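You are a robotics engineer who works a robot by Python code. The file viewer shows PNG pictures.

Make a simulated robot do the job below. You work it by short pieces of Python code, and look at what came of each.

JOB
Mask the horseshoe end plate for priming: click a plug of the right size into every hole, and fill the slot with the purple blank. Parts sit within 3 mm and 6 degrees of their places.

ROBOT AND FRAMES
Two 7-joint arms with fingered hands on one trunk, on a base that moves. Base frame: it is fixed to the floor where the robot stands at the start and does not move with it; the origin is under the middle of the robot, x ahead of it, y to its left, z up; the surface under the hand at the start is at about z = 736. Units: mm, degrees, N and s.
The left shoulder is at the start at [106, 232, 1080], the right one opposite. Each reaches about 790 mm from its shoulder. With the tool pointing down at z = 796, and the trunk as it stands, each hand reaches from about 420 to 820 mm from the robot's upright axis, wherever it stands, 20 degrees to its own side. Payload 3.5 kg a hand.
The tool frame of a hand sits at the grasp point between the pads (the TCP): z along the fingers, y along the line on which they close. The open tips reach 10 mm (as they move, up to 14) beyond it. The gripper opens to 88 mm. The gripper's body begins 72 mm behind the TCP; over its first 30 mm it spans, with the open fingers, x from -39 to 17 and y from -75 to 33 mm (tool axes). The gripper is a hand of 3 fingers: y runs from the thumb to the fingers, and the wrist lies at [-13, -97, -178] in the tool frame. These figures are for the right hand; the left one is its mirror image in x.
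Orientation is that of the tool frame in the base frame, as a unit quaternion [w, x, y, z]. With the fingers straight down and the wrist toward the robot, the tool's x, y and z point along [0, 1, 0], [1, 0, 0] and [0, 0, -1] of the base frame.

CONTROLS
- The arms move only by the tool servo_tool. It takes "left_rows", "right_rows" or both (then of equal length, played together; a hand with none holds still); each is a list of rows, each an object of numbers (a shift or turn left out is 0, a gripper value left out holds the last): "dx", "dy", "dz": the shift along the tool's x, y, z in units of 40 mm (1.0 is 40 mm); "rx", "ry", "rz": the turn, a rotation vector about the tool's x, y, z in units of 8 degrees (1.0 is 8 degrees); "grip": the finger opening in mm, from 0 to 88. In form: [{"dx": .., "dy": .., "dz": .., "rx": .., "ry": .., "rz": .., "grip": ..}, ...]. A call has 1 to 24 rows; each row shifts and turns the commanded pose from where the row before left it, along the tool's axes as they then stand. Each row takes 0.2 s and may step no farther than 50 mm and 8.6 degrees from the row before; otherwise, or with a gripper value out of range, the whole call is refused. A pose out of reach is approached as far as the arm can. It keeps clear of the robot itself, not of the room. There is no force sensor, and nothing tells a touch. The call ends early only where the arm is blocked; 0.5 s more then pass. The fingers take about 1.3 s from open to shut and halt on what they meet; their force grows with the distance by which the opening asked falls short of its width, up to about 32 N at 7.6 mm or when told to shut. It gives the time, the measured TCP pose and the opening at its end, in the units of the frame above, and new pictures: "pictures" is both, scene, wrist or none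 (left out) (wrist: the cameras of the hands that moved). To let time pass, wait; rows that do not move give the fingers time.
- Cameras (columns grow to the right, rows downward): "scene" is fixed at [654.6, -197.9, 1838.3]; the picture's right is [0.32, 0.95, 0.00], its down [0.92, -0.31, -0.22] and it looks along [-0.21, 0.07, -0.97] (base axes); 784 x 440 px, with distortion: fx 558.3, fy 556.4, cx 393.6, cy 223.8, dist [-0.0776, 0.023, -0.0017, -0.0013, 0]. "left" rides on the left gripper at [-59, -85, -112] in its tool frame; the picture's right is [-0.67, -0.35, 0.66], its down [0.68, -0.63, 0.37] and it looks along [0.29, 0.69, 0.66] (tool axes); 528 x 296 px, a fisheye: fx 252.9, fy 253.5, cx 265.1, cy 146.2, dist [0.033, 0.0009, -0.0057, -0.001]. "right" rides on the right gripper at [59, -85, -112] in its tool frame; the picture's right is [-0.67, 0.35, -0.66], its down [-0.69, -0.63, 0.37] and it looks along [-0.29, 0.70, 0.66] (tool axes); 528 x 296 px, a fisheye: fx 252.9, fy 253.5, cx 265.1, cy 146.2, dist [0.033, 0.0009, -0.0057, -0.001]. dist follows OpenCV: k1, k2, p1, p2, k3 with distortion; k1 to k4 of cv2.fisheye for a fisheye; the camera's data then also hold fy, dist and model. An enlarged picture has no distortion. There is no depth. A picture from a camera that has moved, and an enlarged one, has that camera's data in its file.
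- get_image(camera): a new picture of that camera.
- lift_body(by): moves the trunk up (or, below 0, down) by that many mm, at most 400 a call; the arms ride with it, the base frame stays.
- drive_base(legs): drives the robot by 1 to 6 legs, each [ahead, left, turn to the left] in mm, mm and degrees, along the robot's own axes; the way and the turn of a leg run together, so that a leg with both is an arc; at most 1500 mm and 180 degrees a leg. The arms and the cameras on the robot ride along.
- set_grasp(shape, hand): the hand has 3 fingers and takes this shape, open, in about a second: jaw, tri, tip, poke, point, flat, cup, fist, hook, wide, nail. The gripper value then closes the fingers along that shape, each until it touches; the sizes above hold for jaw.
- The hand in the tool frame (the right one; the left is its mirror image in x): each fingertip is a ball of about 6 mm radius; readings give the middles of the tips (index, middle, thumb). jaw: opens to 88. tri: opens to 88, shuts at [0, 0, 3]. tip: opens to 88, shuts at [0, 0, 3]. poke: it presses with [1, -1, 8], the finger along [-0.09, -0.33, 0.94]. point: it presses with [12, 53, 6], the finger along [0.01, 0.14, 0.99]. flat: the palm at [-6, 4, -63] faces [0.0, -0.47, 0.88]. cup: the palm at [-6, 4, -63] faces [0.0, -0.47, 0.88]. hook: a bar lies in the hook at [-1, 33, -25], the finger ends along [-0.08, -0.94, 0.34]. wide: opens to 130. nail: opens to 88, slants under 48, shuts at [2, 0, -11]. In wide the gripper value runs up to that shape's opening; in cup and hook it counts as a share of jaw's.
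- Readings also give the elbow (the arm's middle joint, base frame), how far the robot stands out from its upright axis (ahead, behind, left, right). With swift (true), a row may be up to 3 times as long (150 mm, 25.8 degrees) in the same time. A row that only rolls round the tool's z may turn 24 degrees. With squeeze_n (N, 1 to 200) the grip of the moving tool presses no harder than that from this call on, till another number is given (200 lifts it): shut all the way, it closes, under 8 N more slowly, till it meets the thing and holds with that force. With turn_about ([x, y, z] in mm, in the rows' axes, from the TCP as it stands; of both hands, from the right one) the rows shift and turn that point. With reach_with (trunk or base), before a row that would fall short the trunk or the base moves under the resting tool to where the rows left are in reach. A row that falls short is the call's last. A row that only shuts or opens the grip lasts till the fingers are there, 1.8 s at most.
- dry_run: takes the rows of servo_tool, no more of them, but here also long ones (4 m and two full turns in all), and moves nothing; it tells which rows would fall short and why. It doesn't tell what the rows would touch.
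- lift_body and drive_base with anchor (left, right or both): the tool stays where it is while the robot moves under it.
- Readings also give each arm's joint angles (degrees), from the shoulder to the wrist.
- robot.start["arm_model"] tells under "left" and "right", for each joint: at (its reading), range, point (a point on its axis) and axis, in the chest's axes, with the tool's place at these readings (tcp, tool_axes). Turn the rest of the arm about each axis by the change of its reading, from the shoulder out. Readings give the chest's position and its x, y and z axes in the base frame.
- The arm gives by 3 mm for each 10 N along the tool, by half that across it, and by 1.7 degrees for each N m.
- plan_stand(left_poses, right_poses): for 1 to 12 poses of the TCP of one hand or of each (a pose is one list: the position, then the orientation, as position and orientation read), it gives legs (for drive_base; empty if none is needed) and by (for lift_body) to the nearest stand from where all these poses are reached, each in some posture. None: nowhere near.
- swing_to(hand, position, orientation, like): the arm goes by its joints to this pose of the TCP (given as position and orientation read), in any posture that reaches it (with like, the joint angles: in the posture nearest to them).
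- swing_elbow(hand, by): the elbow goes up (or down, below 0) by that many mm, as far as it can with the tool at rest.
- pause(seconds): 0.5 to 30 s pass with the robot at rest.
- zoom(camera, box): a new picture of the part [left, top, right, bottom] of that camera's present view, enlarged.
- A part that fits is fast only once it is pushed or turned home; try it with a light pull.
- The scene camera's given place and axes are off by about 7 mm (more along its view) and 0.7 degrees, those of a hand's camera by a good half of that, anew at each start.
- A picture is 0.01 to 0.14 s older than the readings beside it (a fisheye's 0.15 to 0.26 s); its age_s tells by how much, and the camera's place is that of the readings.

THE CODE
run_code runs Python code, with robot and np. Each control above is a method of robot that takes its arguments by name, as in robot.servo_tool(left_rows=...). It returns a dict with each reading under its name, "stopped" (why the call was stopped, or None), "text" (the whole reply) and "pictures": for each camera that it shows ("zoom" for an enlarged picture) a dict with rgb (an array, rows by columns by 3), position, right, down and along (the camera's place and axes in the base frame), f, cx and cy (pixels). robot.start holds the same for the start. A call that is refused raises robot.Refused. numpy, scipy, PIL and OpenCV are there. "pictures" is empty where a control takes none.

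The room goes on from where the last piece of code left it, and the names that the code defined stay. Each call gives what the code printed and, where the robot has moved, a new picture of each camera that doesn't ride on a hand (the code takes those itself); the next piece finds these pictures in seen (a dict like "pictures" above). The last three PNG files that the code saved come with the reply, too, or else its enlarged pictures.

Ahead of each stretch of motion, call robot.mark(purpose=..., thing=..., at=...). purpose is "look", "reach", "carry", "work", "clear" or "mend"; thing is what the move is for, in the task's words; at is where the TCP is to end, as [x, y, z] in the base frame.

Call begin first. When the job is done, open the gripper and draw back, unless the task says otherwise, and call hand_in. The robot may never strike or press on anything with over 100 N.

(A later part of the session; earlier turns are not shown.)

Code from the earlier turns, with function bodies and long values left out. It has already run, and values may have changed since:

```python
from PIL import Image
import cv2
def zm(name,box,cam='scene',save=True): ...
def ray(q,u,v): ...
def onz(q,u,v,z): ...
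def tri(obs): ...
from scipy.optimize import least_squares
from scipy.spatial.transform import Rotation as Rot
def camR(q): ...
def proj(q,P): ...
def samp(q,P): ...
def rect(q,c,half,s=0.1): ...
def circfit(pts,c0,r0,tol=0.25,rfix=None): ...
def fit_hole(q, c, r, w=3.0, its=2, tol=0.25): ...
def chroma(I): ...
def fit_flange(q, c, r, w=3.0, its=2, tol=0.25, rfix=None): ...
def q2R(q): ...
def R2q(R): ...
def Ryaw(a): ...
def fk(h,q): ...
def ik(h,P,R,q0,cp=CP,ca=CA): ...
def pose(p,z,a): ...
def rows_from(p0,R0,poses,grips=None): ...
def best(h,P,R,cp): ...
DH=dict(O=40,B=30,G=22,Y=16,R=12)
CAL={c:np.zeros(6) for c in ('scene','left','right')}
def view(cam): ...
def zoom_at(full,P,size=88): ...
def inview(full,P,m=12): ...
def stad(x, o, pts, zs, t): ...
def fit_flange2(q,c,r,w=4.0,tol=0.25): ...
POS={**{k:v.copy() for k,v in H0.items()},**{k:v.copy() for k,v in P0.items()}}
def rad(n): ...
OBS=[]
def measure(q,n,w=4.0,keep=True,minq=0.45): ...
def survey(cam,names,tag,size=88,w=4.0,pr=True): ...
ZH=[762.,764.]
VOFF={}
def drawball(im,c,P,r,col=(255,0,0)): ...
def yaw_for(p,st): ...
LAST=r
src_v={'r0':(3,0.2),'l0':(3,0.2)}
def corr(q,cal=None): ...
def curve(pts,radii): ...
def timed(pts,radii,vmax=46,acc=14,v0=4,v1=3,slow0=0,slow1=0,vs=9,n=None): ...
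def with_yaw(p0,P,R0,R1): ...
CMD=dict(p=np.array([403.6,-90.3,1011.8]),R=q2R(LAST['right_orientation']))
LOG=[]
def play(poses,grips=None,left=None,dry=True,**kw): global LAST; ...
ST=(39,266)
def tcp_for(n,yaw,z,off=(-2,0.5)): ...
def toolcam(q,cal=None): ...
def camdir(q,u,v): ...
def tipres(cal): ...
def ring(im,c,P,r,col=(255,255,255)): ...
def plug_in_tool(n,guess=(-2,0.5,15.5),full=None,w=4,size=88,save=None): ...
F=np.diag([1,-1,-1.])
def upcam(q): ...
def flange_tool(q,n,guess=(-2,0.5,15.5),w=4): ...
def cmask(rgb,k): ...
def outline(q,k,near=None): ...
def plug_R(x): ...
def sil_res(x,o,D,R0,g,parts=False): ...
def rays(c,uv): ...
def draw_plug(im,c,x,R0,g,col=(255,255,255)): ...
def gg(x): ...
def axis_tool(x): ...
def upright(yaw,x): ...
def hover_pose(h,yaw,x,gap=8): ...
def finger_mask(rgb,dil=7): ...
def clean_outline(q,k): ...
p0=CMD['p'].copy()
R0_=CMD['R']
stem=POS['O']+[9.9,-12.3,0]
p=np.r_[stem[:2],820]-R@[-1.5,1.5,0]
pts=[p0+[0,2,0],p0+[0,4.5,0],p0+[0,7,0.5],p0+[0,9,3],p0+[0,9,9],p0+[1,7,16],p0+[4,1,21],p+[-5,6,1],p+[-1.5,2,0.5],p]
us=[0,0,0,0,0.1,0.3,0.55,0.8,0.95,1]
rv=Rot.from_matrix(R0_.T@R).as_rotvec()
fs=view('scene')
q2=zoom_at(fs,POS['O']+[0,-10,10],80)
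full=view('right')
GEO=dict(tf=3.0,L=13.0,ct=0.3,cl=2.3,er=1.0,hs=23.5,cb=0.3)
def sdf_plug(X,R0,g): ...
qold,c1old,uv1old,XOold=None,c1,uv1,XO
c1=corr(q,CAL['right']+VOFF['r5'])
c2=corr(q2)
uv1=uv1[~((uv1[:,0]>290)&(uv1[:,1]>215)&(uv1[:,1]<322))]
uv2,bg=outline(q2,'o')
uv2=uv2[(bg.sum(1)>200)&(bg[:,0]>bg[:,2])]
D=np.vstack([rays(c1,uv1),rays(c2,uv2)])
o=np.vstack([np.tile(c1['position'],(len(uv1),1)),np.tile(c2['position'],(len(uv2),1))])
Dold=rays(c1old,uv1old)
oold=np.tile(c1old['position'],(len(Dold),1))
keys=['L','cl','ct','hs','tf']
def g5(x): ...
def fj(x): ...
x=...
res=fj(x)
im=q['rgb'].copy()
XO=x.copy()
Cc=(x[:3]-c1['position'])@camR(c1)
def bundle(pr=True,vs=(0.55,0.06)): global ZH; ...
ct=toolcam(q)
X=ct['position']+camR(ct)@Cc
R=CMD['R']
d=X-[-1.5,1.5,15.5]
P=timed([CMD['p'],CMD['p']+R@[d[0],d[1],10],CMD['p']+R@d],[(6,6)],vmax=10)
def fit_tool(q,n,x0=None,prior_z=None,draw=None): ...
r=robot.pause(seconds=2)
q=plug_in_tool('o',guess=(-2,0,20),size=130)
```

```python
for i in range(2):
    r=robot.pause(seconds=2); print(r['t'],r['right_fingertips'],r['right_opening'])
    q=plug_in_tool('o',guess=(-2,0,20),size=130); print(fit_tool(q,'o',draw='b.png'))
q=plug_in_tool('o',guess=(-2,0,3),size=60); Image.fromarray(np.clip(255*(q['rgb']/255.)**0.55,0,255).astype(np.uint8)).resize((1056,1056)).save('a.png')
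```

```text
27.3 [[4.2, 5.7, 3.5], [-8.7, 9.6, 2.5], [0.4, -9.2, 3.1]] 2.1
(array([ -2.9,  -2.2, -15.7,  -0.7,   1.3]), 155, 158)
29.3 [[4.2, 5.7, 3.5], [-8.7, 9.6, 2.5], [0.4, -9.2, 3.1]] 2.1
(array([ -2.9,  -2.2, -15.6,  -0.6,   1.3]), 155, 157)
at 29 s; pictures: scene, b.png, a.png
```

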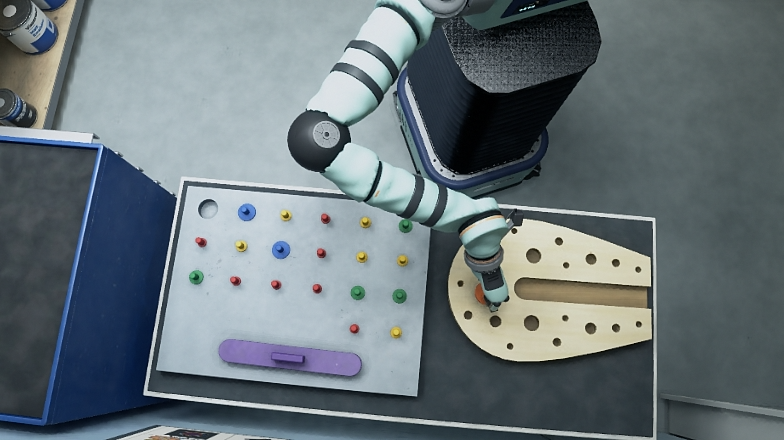

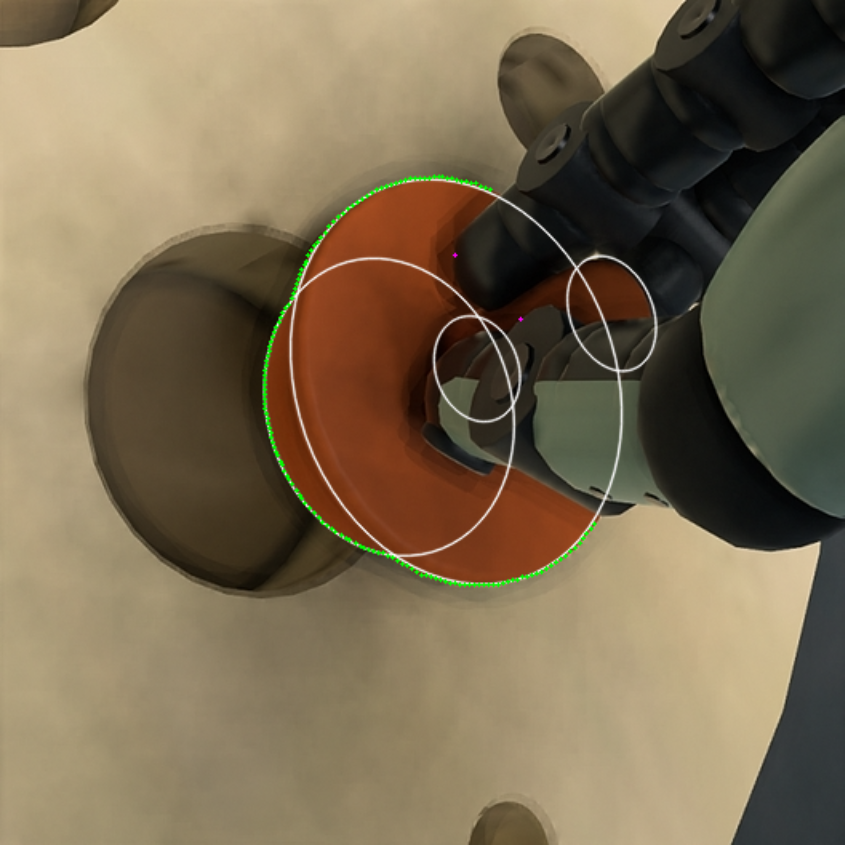

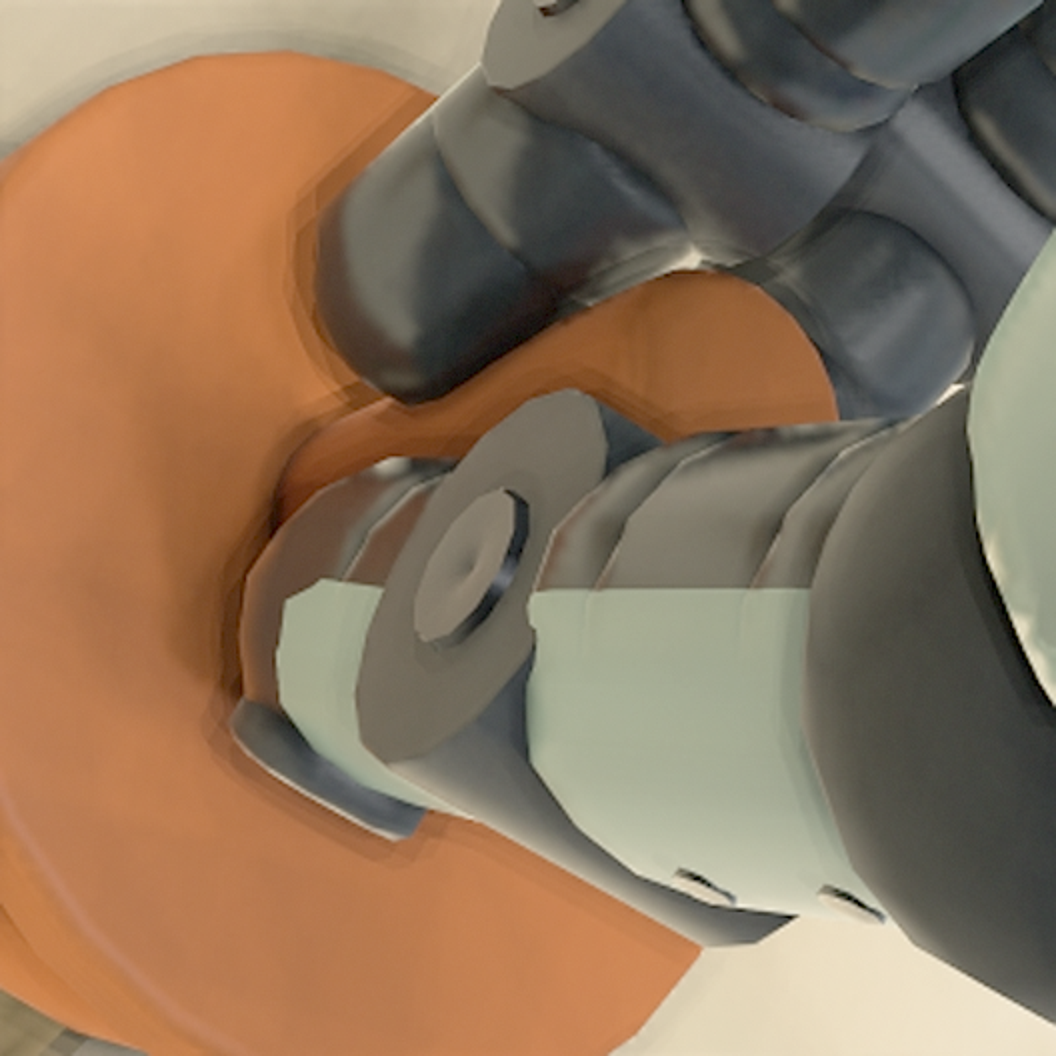

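```python
DONE={}      # hole -> plug
TAKEN={'o'}
def locate(full,names,tag,nmax=5,w=3.5,near=None,pr=True):
    near=CMD['p'] if near is None else near
    cand=sorted([n for n in names if inview(full,POS[n],20)],key=lambda n:np.linalg.norm(POS[n][:2]-near[:2]))
    c0=corr(full); R=camR(c0); got=[]; qs=[]
    for n in cand:
        # skip what the hand hides
        uv=proj(c0,POS[n])
        if uv[0]>300 and uv[1]>90 or (uv[0]>245 and 150<uv[1]<255 and uv[0]<=300 and False): continue
        q=None
        for qq in qs:
            u=proj(corr(qq),POS[n]+(rad(n)+4)*np.array([[1,0,0],[-1,0,0],[0,1,0],[0,-1,0]]))
            if (u>3).all() and (u<525).all(): q=qq
        if q is None: q=zoom_at(full,POS[n],100); q['view']=tag; qs.append(q)
        k=len(OBS); f=measure(q,n,w=w,minq=0.55)
        if f is not None and abs(f[1]/rad(n)-1)<0.025: got.append(OBS[-1])
        else: del OBS[k:]
        if len(got)>=nmax: break
    def res(d):
        c=corr(full,CAL['right']+d); Rc=camR(c); out=[]
        for o in got:
            C=(POS[o['n']]-c['position'])@Rc; ds=np.linalg.norm(C); s=0.1/min(1,o['q']/0.8)**2*(2 if o['n'][0]=='y' else 1)
            out+=list((C-o['dir']*(C@o['dir']))/s)+[(o['ang']*ds-rad(o['n']))/s]
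        return np.r_[out,d[:3]/0.7,d[3:]/0.08]
    s=least_squares(res,np.zeros(6),loss='soft_l1',f_scale=2); VOFF[tag]=s.x
    if pr:
        with np.printoptions(precision=2): print(' located on',[o['n'] for o in got],s.x,'max res %.1f'%(np.abs(s.fun).max()))
    return corr(full,CAL['right']+s.x),len(got)
def to_base(c,full,Xup):
    cu=upcam(full); return c['position']+camR(c)@(camR(cu).T@(Xup-cu['position']))
NV=[10]
def marks(): return [k for k in POS if (k[0].isupper() and k not in DONE) or (k[0].islower() and k not in TAKEN)]
def check_align(n,h,x0=None,draw='a.png',size=None):
    full=view('right'); NV[0]+=1; c,k=locate(full,[m for m in marks() if m!=h],'r%03d'%NV[0])
    size=size or int(np.clip(DH[h[0]]*2+50,80,130))
    q=plug_in_tool(n,guess=(-2,1,20),size=size,full=full); x,g,N=fit_tool(q,n,x0=x0,draw=draw)
    top=to_base(c,full,x[:3]); bot=to_base(c,full,x[:3]-plug_R(x)[:,2]*(GEO['L']+GEO['tf'])); ax=(top-bot)/np.linalg.norm(top-bot)
    print(' plug in tool',x,'pts',g,N,'| bottom-hole',bot-POS[h],'flange-hole',top-POS[h],'tilt',np.degrees(ax[:2]))
    return dict(x=x,top=top-POS[h],bot=bot-POS[h],ax=ax,c=c,full=full,q=q,good=g,N=N,k=k)
A=check_align('o','O')
d=-A['bot']; d[2]=4
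robot.mark(purpose='carry',thing='orange plug',at=[float(v) for v in CMD['p']+[d[0],d[1],-13]])
p0=CMD['p'].copy(); R=CMD['R']
r=play([(p0+[0,0,2.5],R),(p0+[0.2*d[0],0.2*d[1],5],R),(p0+[0.55*d[0],0.55*d[1],5.5],R),(p0+[0.88*d[0],0.88*d[1],5],R),(p0+d,R)]); print(r['right_fingertips'])
A=check_align('o','O')
```

```text
located on ['R0', 'G2', 'G1', 'B2', 'R2'] [ 1.05  0.45  0.85 -0.02  0.02  0.02] max res 1.5
 plug in tool [ -2.9  -2.2 -15.6  -0.6   1.3] pts 156 161 | bottom-hole [ 11.8 -14.5   0.5] flange-hole [ 11.6 -14.1  16.8] tilt [-0.8  1.5]
t 30.6 cmd [594.2  27.7 797.1] err [ 0.5 -0.4  0.5] [-0.1  0.2 -0.1] open 2.1 stop None
[[4.2, 5.7, 3.5], [-8.7, 9.6, 2.5], [0.4, -9.2, 3.1]]
 located on ['R0', 'G1', 'B1', 'B2', 'R1'] [0.77 0.34 0.25 0.09 0.03 0.01] max res 1.1
 plug in tool [ -3.2  -2.  -15.6   0.6   2.8] pts 155 161 | bottom-hole [-1.2 -2.1  5.9] flange-hole [-1.  -1.3 22.2] tilt [0.8 2.9]
at 31 s; pictures: scene, a.png
```

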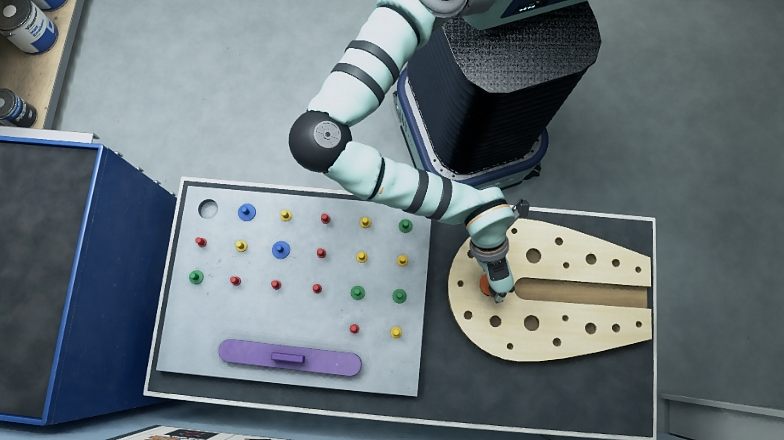

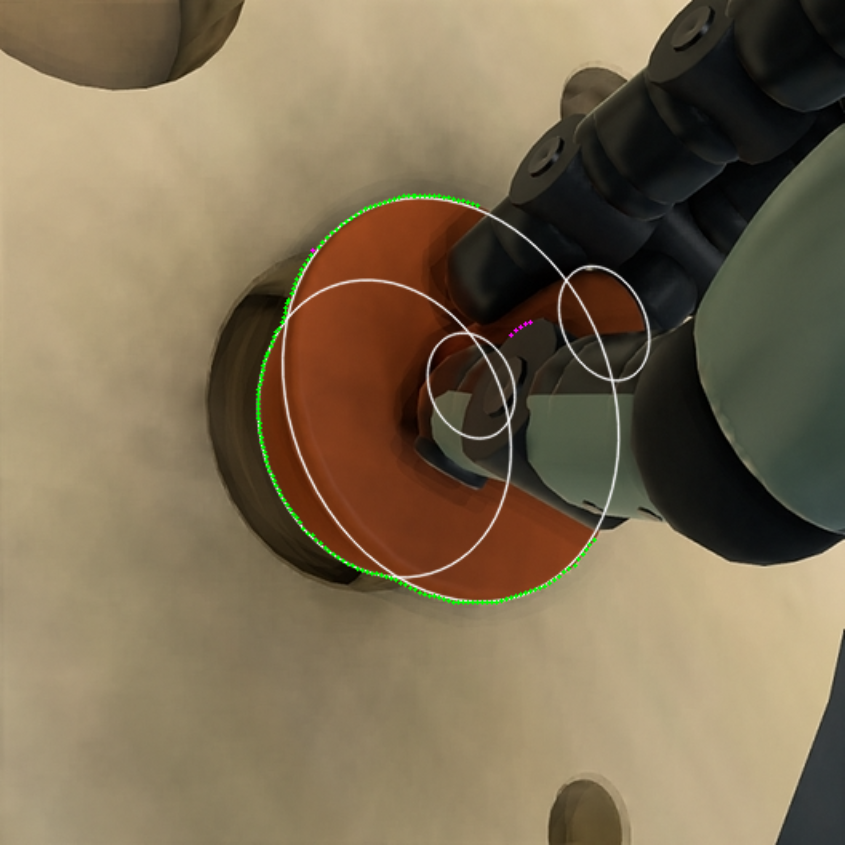

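```python
d=-(A['top']+A['bot'])/2; p0=CMD['p'].copy(); R=CMD['R']; e=np.r_[d[:2],0]
r=play([(p0+e+[0,0,-z],R) for z in (2,6,11,16,19,20.5)]); print(r['right_fingertips'])
A=check_align('o','O')
```

```text
t 32.3 cmd [595.2  29.4 776.6] err [ 0.8 -0.7  0.8] [-0.1  0.2 -0.1] open 3.7 stop None
[[4.7, 3.8, 2.6], [-9.2, 7.9, 2.6], [2.9, -8.2, 2.6]]
 located on ['R0', 'G1', 'B1', 'B2', 'R1'] [ 1.64  0.98  0.22 -0.01  0.04 -0.03] max res 2.3
 plug in tool [ -4.4  -3.1 -14.2  -9.8   8.2] pts 32 163 | bottom-hole [  3.9  -3.2 -12.2] flange-hole [ 1.2 -0.8  3.7] tilt [-9.6  8.2]
at 32 s; pictures: scene, a.png
```

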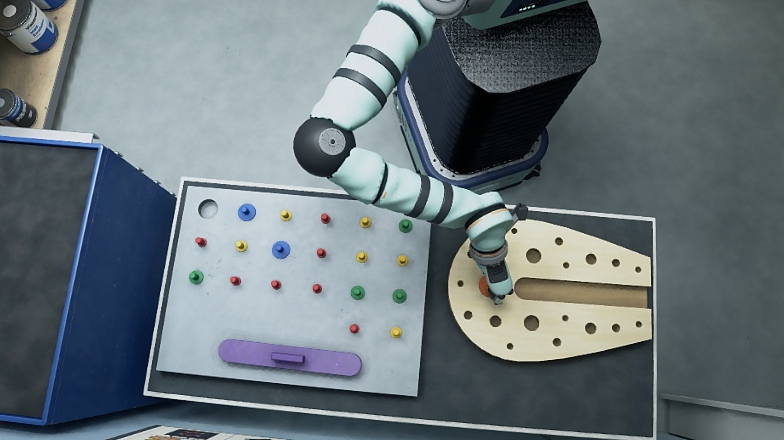

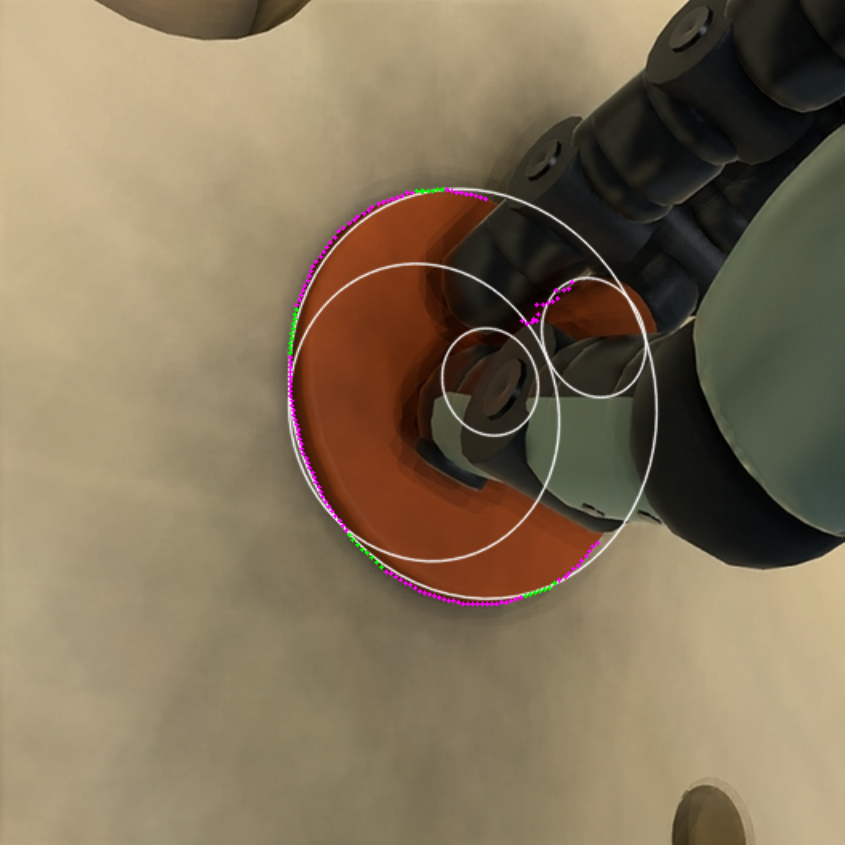

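```python
def fit_seated(q,c,h,draw=None,z0=3.5):
    k=h[0].lower(); R0=DH[h[0]]/2; cq=dict(q); cq.update({a:c[a] for a in('position','right','down','along')})
    uv,m=clean_outline(q,k); D=rays(cq,uv); o=np.tile(cq['position'],(len(D),1)); g={**GEO,'L':0.01,'cl':0.3,'ct':0.3}
    xi=np.r_[POS[h]+[0,0,z0],0,0]; x=xi.copy(); keep=np.abs(sil_res(x,o,D,R0,g))<4; uv,D,o=uv[keep],D[keep],o[keep]
    for fsc in (1.0,0.3,0.12): x=least_squares(lambda x:np.r_[sil_res(x,o,D,R0,g),(x-xi)*[.6,.6,.003,.1,.1]],x,loss='cauchy',f_scale=fsc,x_scale=1).x
    res=sil_res(x,o,D,R0,g)
    if draw:
        im=q['rgb'].copy()
        for p_,e in zip(uv,res): cv2.circle(im,tuple(np.round(p_).astype(int).tolist()),1,(0,255,0) if abs(e)<0.2 else (255,0,255),-1)
        Image.fromarray(cv2.resize(im,None,fx=1.6,fy=1.6)).save(draw)
    out=x-np.r_[POS[h],0,0]
    with np.printoptions(precision=2): print(' seated fit',h,out,'pts',(np.abs(res)<0.2).sum(),len(res))
    return out
fit_seated(A['q'],A['c'],'O',draw='a.png')
def check_seat(n,h,draw='a.png'):
    full=view('right'); NV[0]+=1; c,k=locate(full,[m for m in marks() if m!=h],'r%03d'%NV[0],pr=False)
    q=zoom_at(full,POS[h]+[0,0,6],int(np.clip(DH[h[0]]*2+45,70,125))); s=fit_seated(q,c,h,draw=draw)
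    cu=toolcam(full); tcp=c['position']+camR(c)@(camR(cu).T@(-cu['position']))
    print('  tcp by camera - hole',tcp-POS[h],' - cmd',tcp-CMD['p'],'marks',k); return s,tcp
```

```text
seated fit O [-0.12  0.16  3.84 -0.09 -0.19] pts 148 214
at 32 s; pictures: a.png
```

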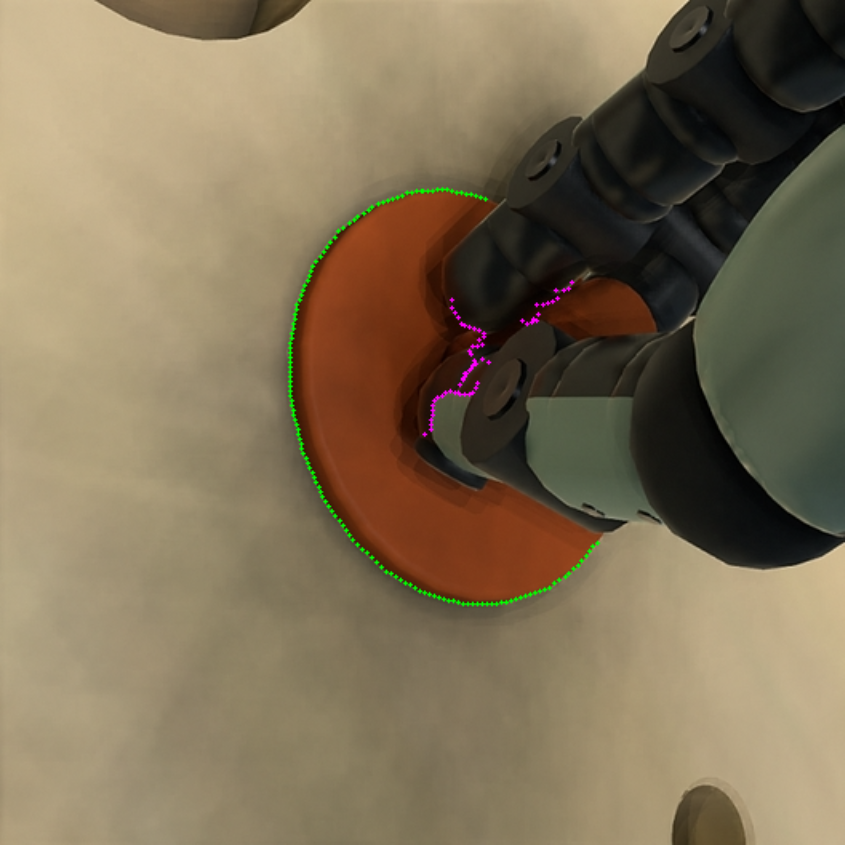

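```python
robot.mark(purpose='work',thing='orange plug',at=[float(v) for v in CMD['p']+[0,0,-3]])
s,t=check_seat('o','O')
p0=CMD['p'].copy()
r=play([(p0+[0,0,-2.5],R),(p0+[0,0,-5],R)],dry=False); print(r['right_fingertips']); s,t=check_seat('o','O')
r=play([(p0+[0,0,-1],R),(p0+[0,0,3],R)],dry=False); print(r['right_fingertips']); s,t=check_seat('o','O',draw='b.png')
```

```text
seated fit O [-0.13  0.15  3.85 -0.12 -0.17] pts 157 217
  tcp by camera - hole [-1.8  3.6 17.9]  - cmd [ 1.3 -2.5  1.7] marks 5
t 32.9 cmd [595.2  29.4 771.6] err [ 0.5 -0.4  5.4] [ 0.   0.2 -0. ] open 2.1 stop None
[[4.7, 3.8, 2.6], [-8.9, 9.2, 2.7], [1.7, -6.6, 1.5]]
 seated fit O [-0.17  0.13  3.88 -0.18 -0.18] pts 162 195
  tcp by camera - hole [-1.4  5.1 14.9]  - cmd [ 1.7 -1.   3.7] marks 5
t 33.8 cmd [595.2  29.4 779.6] err [ 1.3 -0.2 -0.4] [ 0.   0.3 -0. ] open 2.1 stop None
[[4.7, 3.8, 2.6], [-9.6, 10.6, 2.7], [1.7, -6.6, 1.5]]
 seated fit O [-0.17  0.17  3.95 -0.07 -0.17] pts 161 201
  tcp by camera - hole [-1.9  5.5 16.9]  - cmd [ 1.2 -0.6 -2.3] marks 5
at 34 s; pictures: scene, a.png, b.png
```

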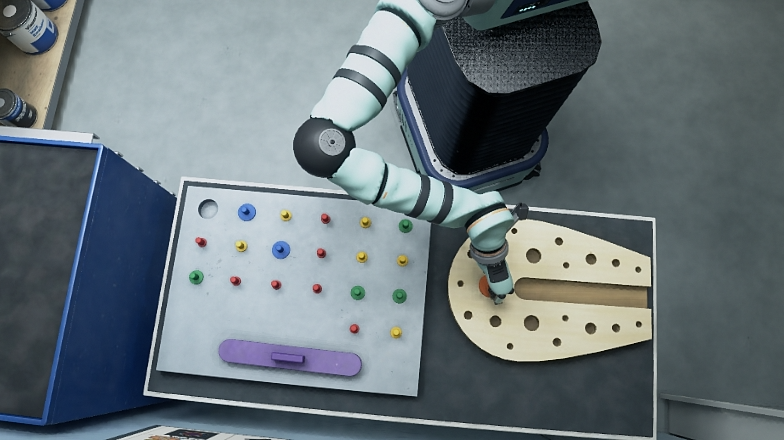

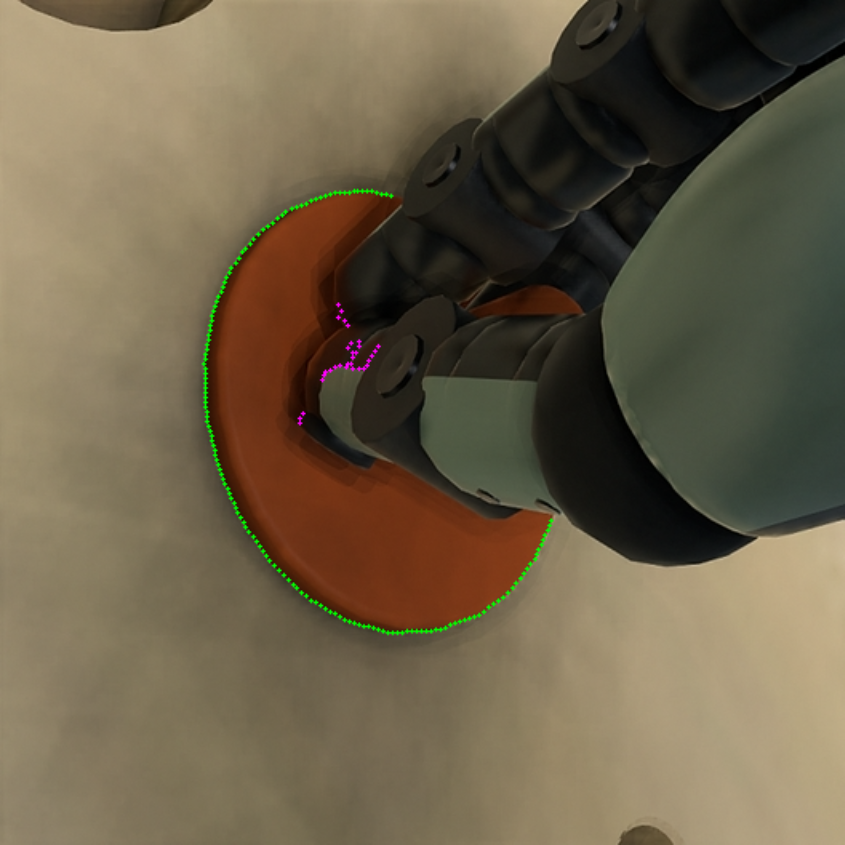

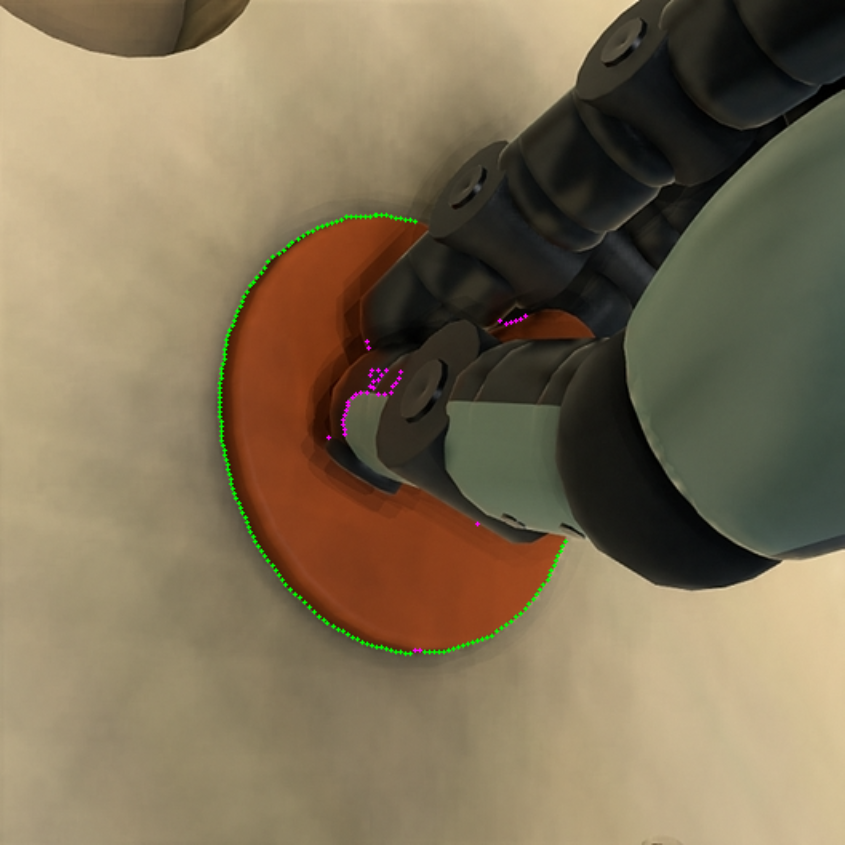

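```python
DONE['O']='o'
GOFF=np.array([-0.6,1.5,15.5])          # where the flange's top is to sit in the tool frame
EO=dict(rack=np.array([0.8,-0.8,0.3]),plate=np.array([1.2,-1.0,1.0]))   # camera-measured TCP minus command
def yaw_of(n):
    p=POS[n]; b=np.degrees(np.arctan2(p[1]-(ST[1]-236),p[0]-(ST[0]+102))); return float(np.clip(0.58*b+2,-44,16))
def cam_tcp(c,full):
    cu=toolcam(full); Rt=camR(c)@camR(cu).T; return c['position']-Rt@cu['position'],Rt
def fl(v): return [float(round(a,1)) for a in v]
def release_and_reach(n,thing,prev):
    R=Ryaw(yaw_of(n)); p=POS[n]-R@GOFF-EO['rack']; hov=p+[0,0,25]; p0=CMD['p'].copy()
    robot.mark(purpose='clear',thing=prev,at=fl(p0))
    play([(p0,CMD['R'])],[28],dry=False)
    robot.mark(purpose='reach',thing=thing,at=fl(p))
    P=timed([p0,np.r_[p0[:2],832],np.r_[hov[:2],832],hov],[(30,60),(70,28)],slow0=10,vs=12,v1=4)
    return play(with_yaw(p0,P,CMD['R'],R))
def look_rack(n,draw=None):
    full=view('right'); NV[0]+=1; c,k=locate(full,[m for m in marks() if m[0].islower()],'r%03d'%NV[0],nmax=4)
    t,Rt=cam_tcp(c,full); X=Rt.T@(POS[n]-t); print(' flange in tool',X,'tcp-cmd',t-CMD['p'],'marks',k)
    if draw:
        q=zoom_at(full,POS[n]+[0,0,12],110); cq=dict(q); cq.update({a:c[a] for a in('position','right','down','along')}); im=q['rgb'].copy()
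        ring(im,cq,POS[n]-[0,0,1],rad(n)); ring(im,cq,POS[n]+[0,0,23],6); Image.fromarray(cv2.resize(im,None,fx=1.5,fy=1.5)).save(draw)
    return X,t,Rt,k
def grab(n,X,sq=6):
    R=CMD['R']; d=X-GOFF; p0=CMD['p'].copy(); assert np.hypot(*d[:2])<6 and 20<d[2]<30,d
    poses=[(p0+R@[d[0]*a,d[1]*a,d[2]*b],R) for a,b in ((.7,.2),(1,.55),(1,.87),(1,1),(1,1))]
    r=play(poses,[None]*4+[0],squeeze_n=sq); print(' tips',r['right_fingertips']); return r
r=release_and_reach('b1','blue plug','orange plug')
X,t,Rt,k=look_rack('b1','a.png')
fs=view('scene'); Image.fromarray(zoom_at(fs,POS['O'],100)['rgb']).save('b.png')
```

```text
t 35.1 cmd [595.2  29.4 779.6] err [ 0.6 -1.6 -0.1] [-0.1  0.2 -0.1] open 25.0 stop None
t 38.9 cmd [ 303.8 -387.2  798.6] err [3.1 0.7 2.8] [ 0.2 -0.1 -0. ] open 25.8 stop None
 located on ['b1', 'y6', 'b2', 'r6'] [ 0.32 -0.03  1.32  0.01  0.06  0.  ] max res 1.9
 flange in tool [-1.8 -0.8 41.6] tcp-cmd [ 3.4 -1.4  1.4] marks 4
at 39 s; pictures: scene, a.png, b.png
```

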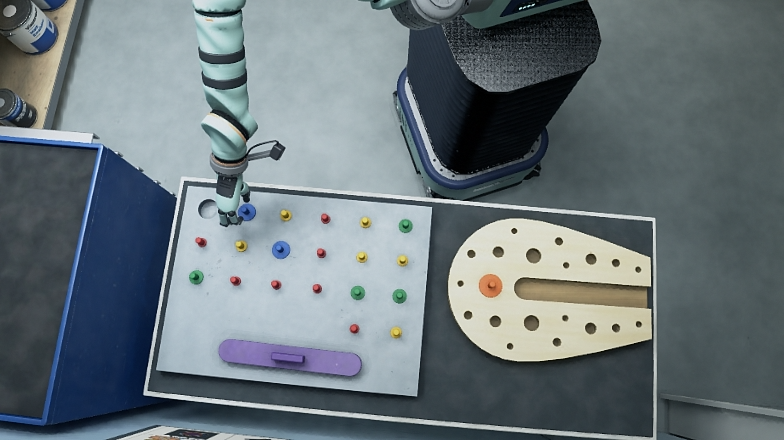

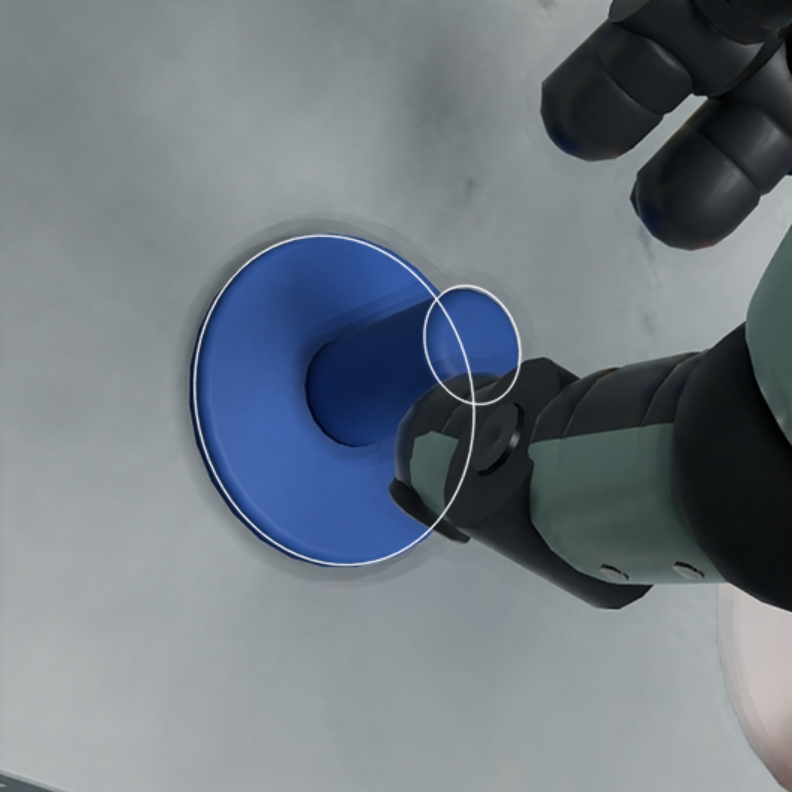

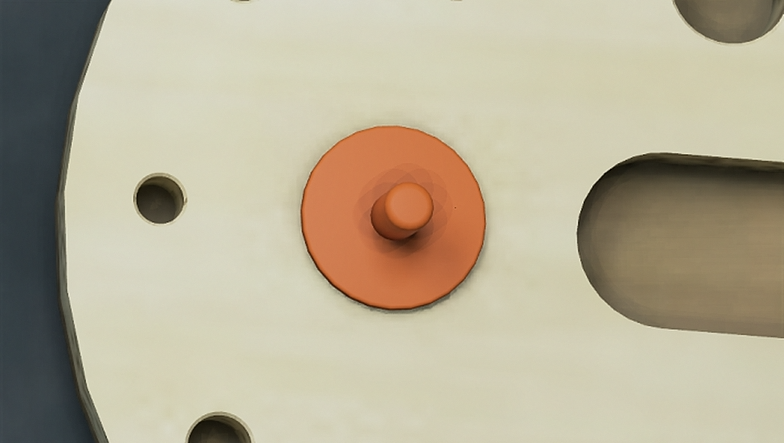

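```python
EO['rack']=t-CMD['p']
def fit_racked(n,draw=None):
    q=plug_in_tool(n,guess=(-2,1,14),size=int(np.clip(DH[n[0].upper()]*2+45,75,125)))
    k=n[0]; R0=DH[k.upper()]/2; c=upcam(q); uv,m=clean_outline(q,k); D=rays(c,uv); o=np.tile(c['position'],(len(D),1)); g={**GEO,'L':0.01,'cl':0.3,'ct':0.3}
    xi=np.r_[F@GOFF-[0,0,-0.5],0,0]; x=xi.copy(); keep=np.abs(sil_res(x,o,D,R0,g))<4; uv,D,o=uv[keep],D[keep],o[keep]
    for fsc in (1.0,0.3,0.12): x=least_squares(lambda x:np.r_[sil_res(x,o,D,R0,g),(x-xi)*[.01,.01,.1,.03,.03]],x,loss='cauchy',f_scale=fsc,x_scale=1).x
    res=sil_res(x,o,D,R0,g)
    if draw:
        im=q['rgb'].copy(); draw_plug(im,c,x,R0,g)
        for p_,e in zip(uv,res): cv2.circle(im,tuple(np.round(p_).astype(int).tolist()),1,(0,255,0) if abs(e)<0.2 else (255,0,255),-1)
        Image.fromarray(cv2.resize(im,None,fx=1.5,fy=1.5)).save(draw)
    print(' gripped',x,'pts',(np.abs(res)<0.2).sum(),len(res)); return x
r=grab('b1',X); xg=fit_racked('b1','a.png')
```

```text
t 41.5 cmd [ 301.2 -386.7  772.4] err [ 1.6 -0.3  0.7] [ 0.1 -0.1 -0. ] open 2.0 stop None
 tips [[5.9, 7.3, 3.7], [-9.0, 6.5, 3.6], [0.0, -10.2, 2.7]]
 gripped [ -0.3  -1.2 -12.5  -0.4  -0.2] pts 148 248
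at 42 s; pictures: scene, a.png
```

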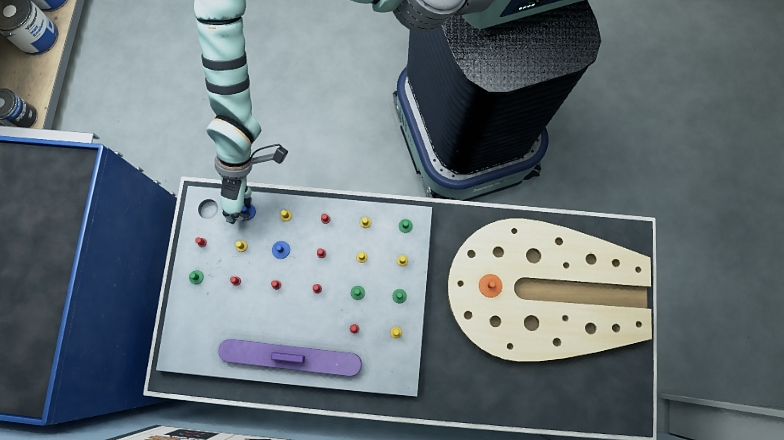

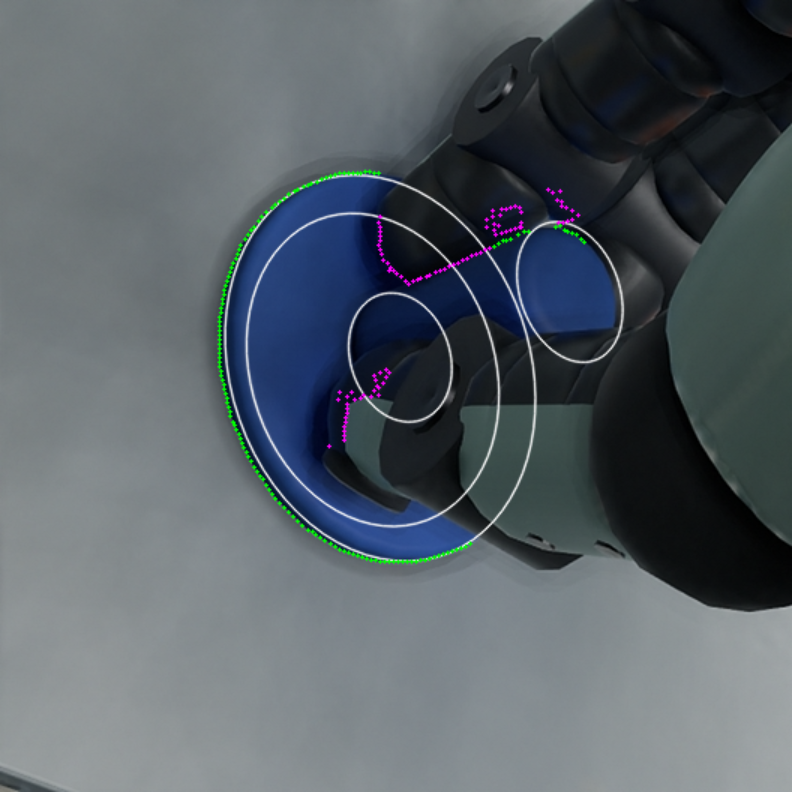

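```python
HT=GEO['L']+GEO['tf']
def carry(n,h,x,thing,gap=7.5):
    TAKEN.add(n); R=Ryaw(yaw_of(h)); hov=POS[h]+[0,0,gap+HT]-R@(F@x[:3])-EO['plate']; p0=CMD['p'].copy()
    robot.mark(purpose='carry',thing=thing,at=fl(hov-[0,0,gap+13]))
    zt=842.
    P=timed([p0,np.r_[p0[:2],zt],np.r_[hov[:2],zt],hov],[(42,60),(70,32)],slow0=14,vs=8,v1=2,slow1=3,acc=13,v0=3)
    poses=with_yaw(p0,P,CMD['R'],R); poses.append(poses[-1])
    d=robot.dry_run(right_rows=rows_from(CMD['p'],CMD['R'],poses[:23]+[(hov-[0,0,28],R)]))['text']
    if not d.startswith('every row'): raise RuntimeError(d)
    if len(poses)>24: print('long',len(poses)); play(poses[:12],dry=False); poses=poses[12:]
    r=play(poses,dry=False); print(' tips',r['right_fingertips'],r['right_joint angles']); return r
r=carry('b1','B1',xg,'blue plug')
A=check_align('b1','B1',x0=xg)
```

```text
t 45.7 cmd [567.4 126.9 795.7] err [-0.6 -2.8  0.6] [-0.   0.   0.1] open 1.9 stop None
 tips [[5.9, 7.6, 3.3], [-9.1, 7.4, 2.5], [0.0, -10.2, 2.7]] [86.0, 63.8, -83.8, 119.8, 62.6, -74.4, 102.1]
 located on ['Y3', 'R3', 'G3', 'Y5', 'G4'] [ 1.18 -1.16 -1.36 -0.02  0.06  0.06] max res 1.9
 plug in tool [ -2.   -1.2 -12.8   0.1   4.1] pts 120 142 | bottom-hole [-1.  -3.6  9.7] flange-hole [-1.2 -2.5 26. ] tilt [-0.6  3.9]
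at 46 s; pictures: scene, a.png
```

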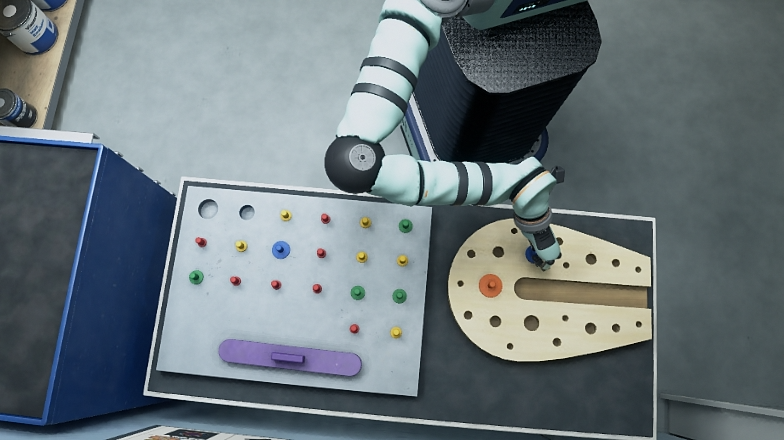

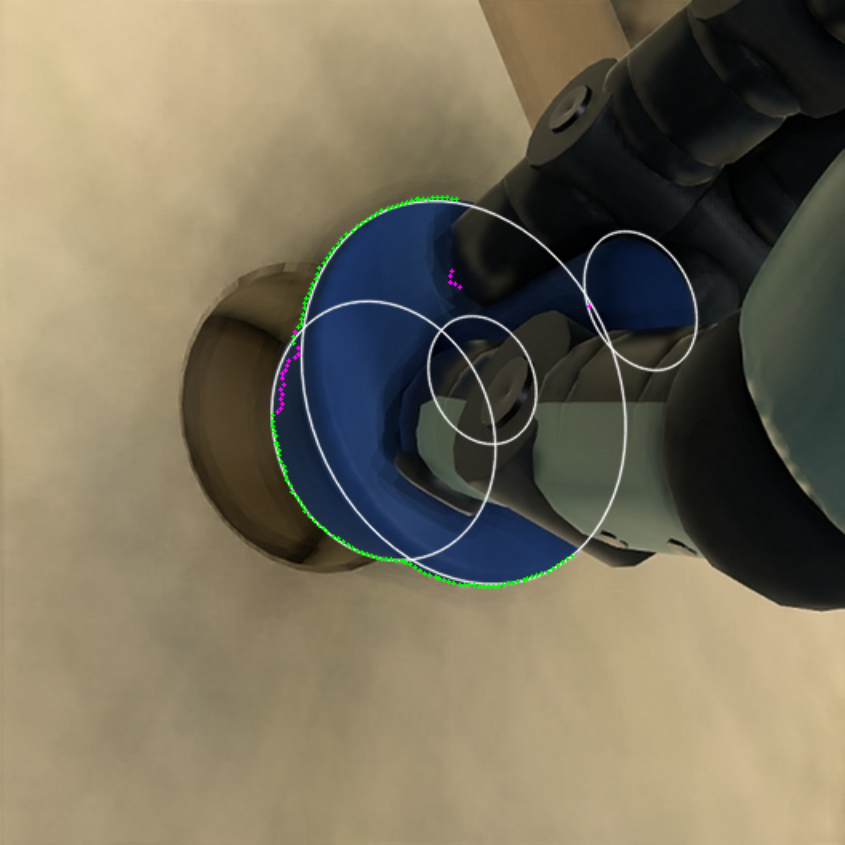

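```python
print(cam_tcp(A['c'],A['full'])[0]-CMD['p'])
r=robot.pause(seconds=1); print(np.array(r['right_position'])-CMD['p'],r['right_fingertips'],r['chest position'])
A=check_align('b1','B1',x0=A['x']); print(cam_tcp(A['c'],A['full'])[0]-CMD['p'])
for l in LOG: print(l)
```

```text
[-0.3 -1.8  3.4]
[-0.4 -3.1  0.9] [[5.9, 7.6, 3.3], [-9.1, 7.4, 2.5], [0.0, -10.2, 2.7]] [85.2, 268.0, 1067.5]
 located on ['Y3', 'R3', 'G3', 'R4', 'Y5'] [-0.41  0.16  0.94 -0.11  0.02  0.03] max res 1.4
 plug in tool [ -2.2  -1.3 -12.9   0.4   3.6] pts 119 151 | bottom-hole [-0.7 -4.4  6.7] flange-hole [-0.8 -3.4 23. ] tilt [-0.2  3.5]
[ 0.  -2.6  0.5]
(6.1, array([ 480., -215.,  895.]), array([-2.2,  0.4,  0.6]), array([-0. , -0. ,  0.3]))
(9.1, array([ 279.2, -464. ,  808. ]), array([-1.7,  1.2,  0.8]), array([-0.1, -0.1,  0.2]))
(10.4, array([ 276.1, -462.1,  774. ]), array([-3.1,  0.5,  1.6]), array([-0.1, -0.1,  0. ]))
(11.7, array([ 276.1, -462.1,  774. ]), array([-2.4,  1.6,  2.7]), array([-0.,  0.,  0.]))
(13.2, array([ 276.1, -462.1,  819. ]), array([-2.3,  1. ,  1.3]), array([-0.,  0.,  0.]))
(18.1, array([597.4,  26.1, 797.7]), array([-3.1,  1.5,  1.2]), array([ 0. ,  0. , -0.2]))
(20.9, array([606.8,  15.3, 820. ]), array([-0.1,  0. ,  0.1]), array([-0.2, -0.2, -0. ]))
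(23.3, array([605.9,  13.2, 793.1]), array([ 0.6, -1.2,  0.1]), array([-0.2, -0.2, -0. ]))
(30.6, array([594.2,  27.7, 797.1]), array([ 0.5, -0.4,  0.5]), array([-0.1,  0.2, -0.1]))
(32.3, array([595.2,  29.4, 776.6]), array([ 0.8, -0.7,  0.8]), array([-0.1,  0.2, -0.1]))
(32.9, array([595.2,  29.4, 771.6]), array([ 0.5, -0.4,  5.4]), array([ 0. ,  0.2, -0. ]))
(33.8, array([595.2,  29.4, 779.6]), array([ 1.3, -0.2, -0.4]), array([ 0. ,  0.3, -0. ]))
(35.1, array([595.2,  29.4, 779.6]), array([ 0.6, -1.6, -0.1]), array([-0.1,  0.2, -0.1]))
(38.9, array([ 303.8, -387.2,  798.6]), array([3.1, 0.7, 2.8]), array([ 0.2, -0.1, -0. ]))
(41.5, array([ 301.2, -386.7,  772.4]), array([ 1.6, -0.3,  0.7]), array([ 0.1, -0.1, -0. ]))
(45.7, array([567.4, 126.9, 795.7]), array([-0.6, -2.8,  0.6]), array([-0. ,  0. ,  0.1]))
at 47 s; pictures: scene, a.png
```

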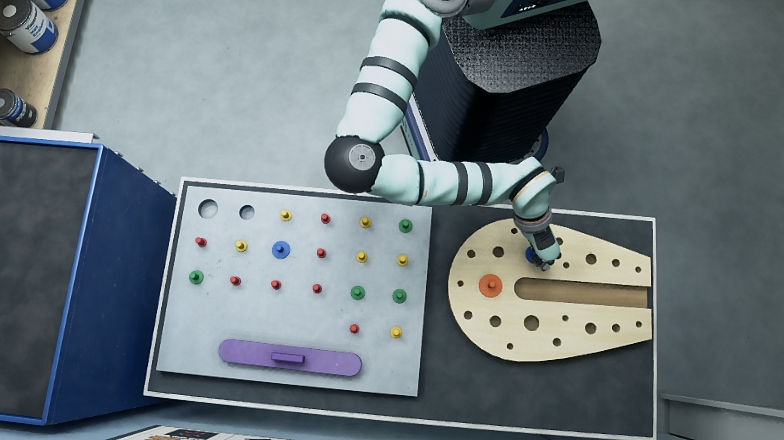

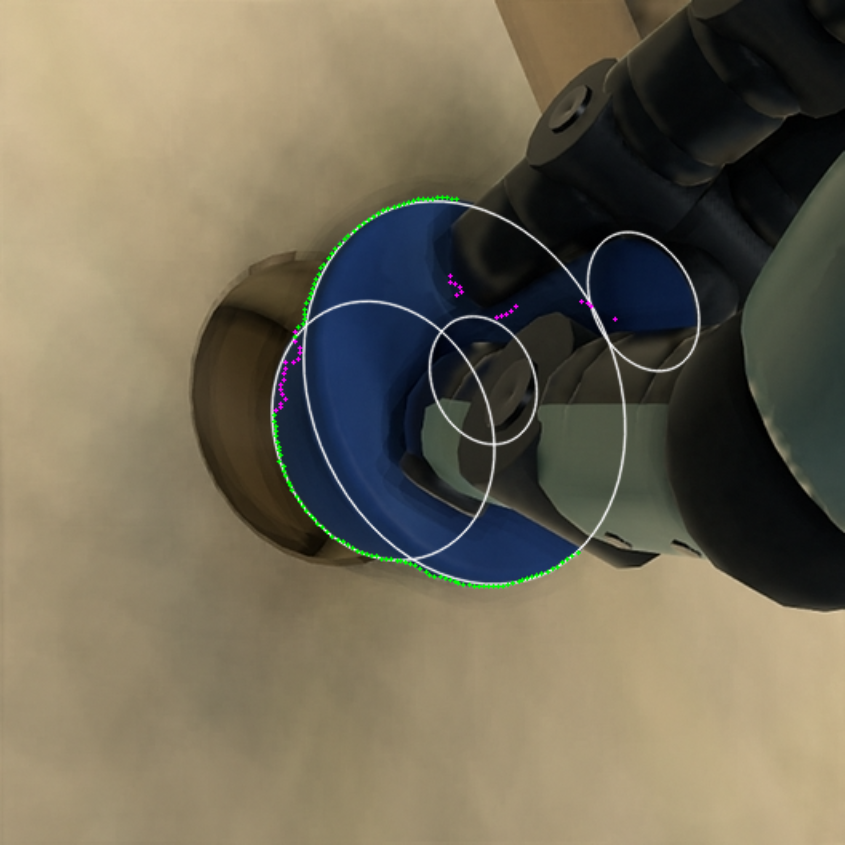

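```python
for v in ('r2','r3','r4','r5','r%03d'%(NV[0]-1),'r%03d'%(NV[0]-2)): src_v[v]=(2.0,0.1)
ZS=3.85
def settle(): 
    global LAST
    LAST=robot.pause(seconds=0.5); return LAST
def insert(n,h,A,thing):
    e=-(0.65*A['top']+0.35*A['bot']); e[2]=0; dz=A['top'][2]-ZS; p0=CMD['p'].copy(); R=CMD['R']
    assert np.hypot(*e[:2])<7 and 15<dz<27,(e,dz)
    big=np.hypot(*e[:2])>2
    prof=[(0.8,0.8),(1,2.2),(1,6),(1,dz*0.55),(1,dz-3),(1,dz)] if big else [(1,1.5),(1,5),(1,dz*0.55),(1,dz-3),(1,dz)]
    r=play([(p0+e*a-[0,0,z],R) for a,z in prof],dry=False); r=settle(); print(' tips',r['right_fingertips'])
    return check_seat(n,h,draw='b.png')
def press_pull(n,h,thing,over=6.0,up=2.5):
    p0=CMD['p'].copy(); R=CMD['R']; robot.mark(purpose='work',thing=thing,at=fl(p0))
    r=play([(p0+[0,0,z],R) for z in (-over/2,-over,-over,-over/3,up)],dry=False); r=settle(); print(' tips',r['right_fingertips'])
    return check_seat(n,h,draw='c.png')
EO['plate']=np.array([0,-2.4,0.6])
s0,t0=insert('b1','B1',A,'blue plug')
if s0[2]<6: s1,t1=press_pull('b1','B1','blue plug')
```

```text
t 48.2 cmd [568.1 130.6 776.6] err [ 0.2 -1.1  0.8] [ 0.2  0.  -0.1] open 2.7 stop None
 tips [[4.8, 5.1, 3.1], [-10.7, 6.9, 2.8], [-0.4, -9.9, 3.4]]
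 seated fit B1 [ 0.2   0.62  4.97 -2.04  0.48] pts 81 169
  tcp by camera - hole [-0.6  3.2 17.1]  - cmd [ 1.1 -1.7  0.9] marks 5
t 50.1 cmd [568.1 130.6 779.1] err [-0.3 -0.7 -1.8] [ 0.1  0.1 -0.1] open 1.9 stop None
 tips [[5.2, 4.0, 4.5], [-9.1, 8.3, 4.0], [1.2, -10.0, 3.2]]
 seated fit B1 [-0.32  0.13  3.95 -0.02  0.03] pts 133 179
  tcp by camera - hole [-1.   3.4 17.2]  - cmd [ 0.6 -1.4 -1.5] marks 5
at 51 s; pictures: scene, b.png, c.png
```

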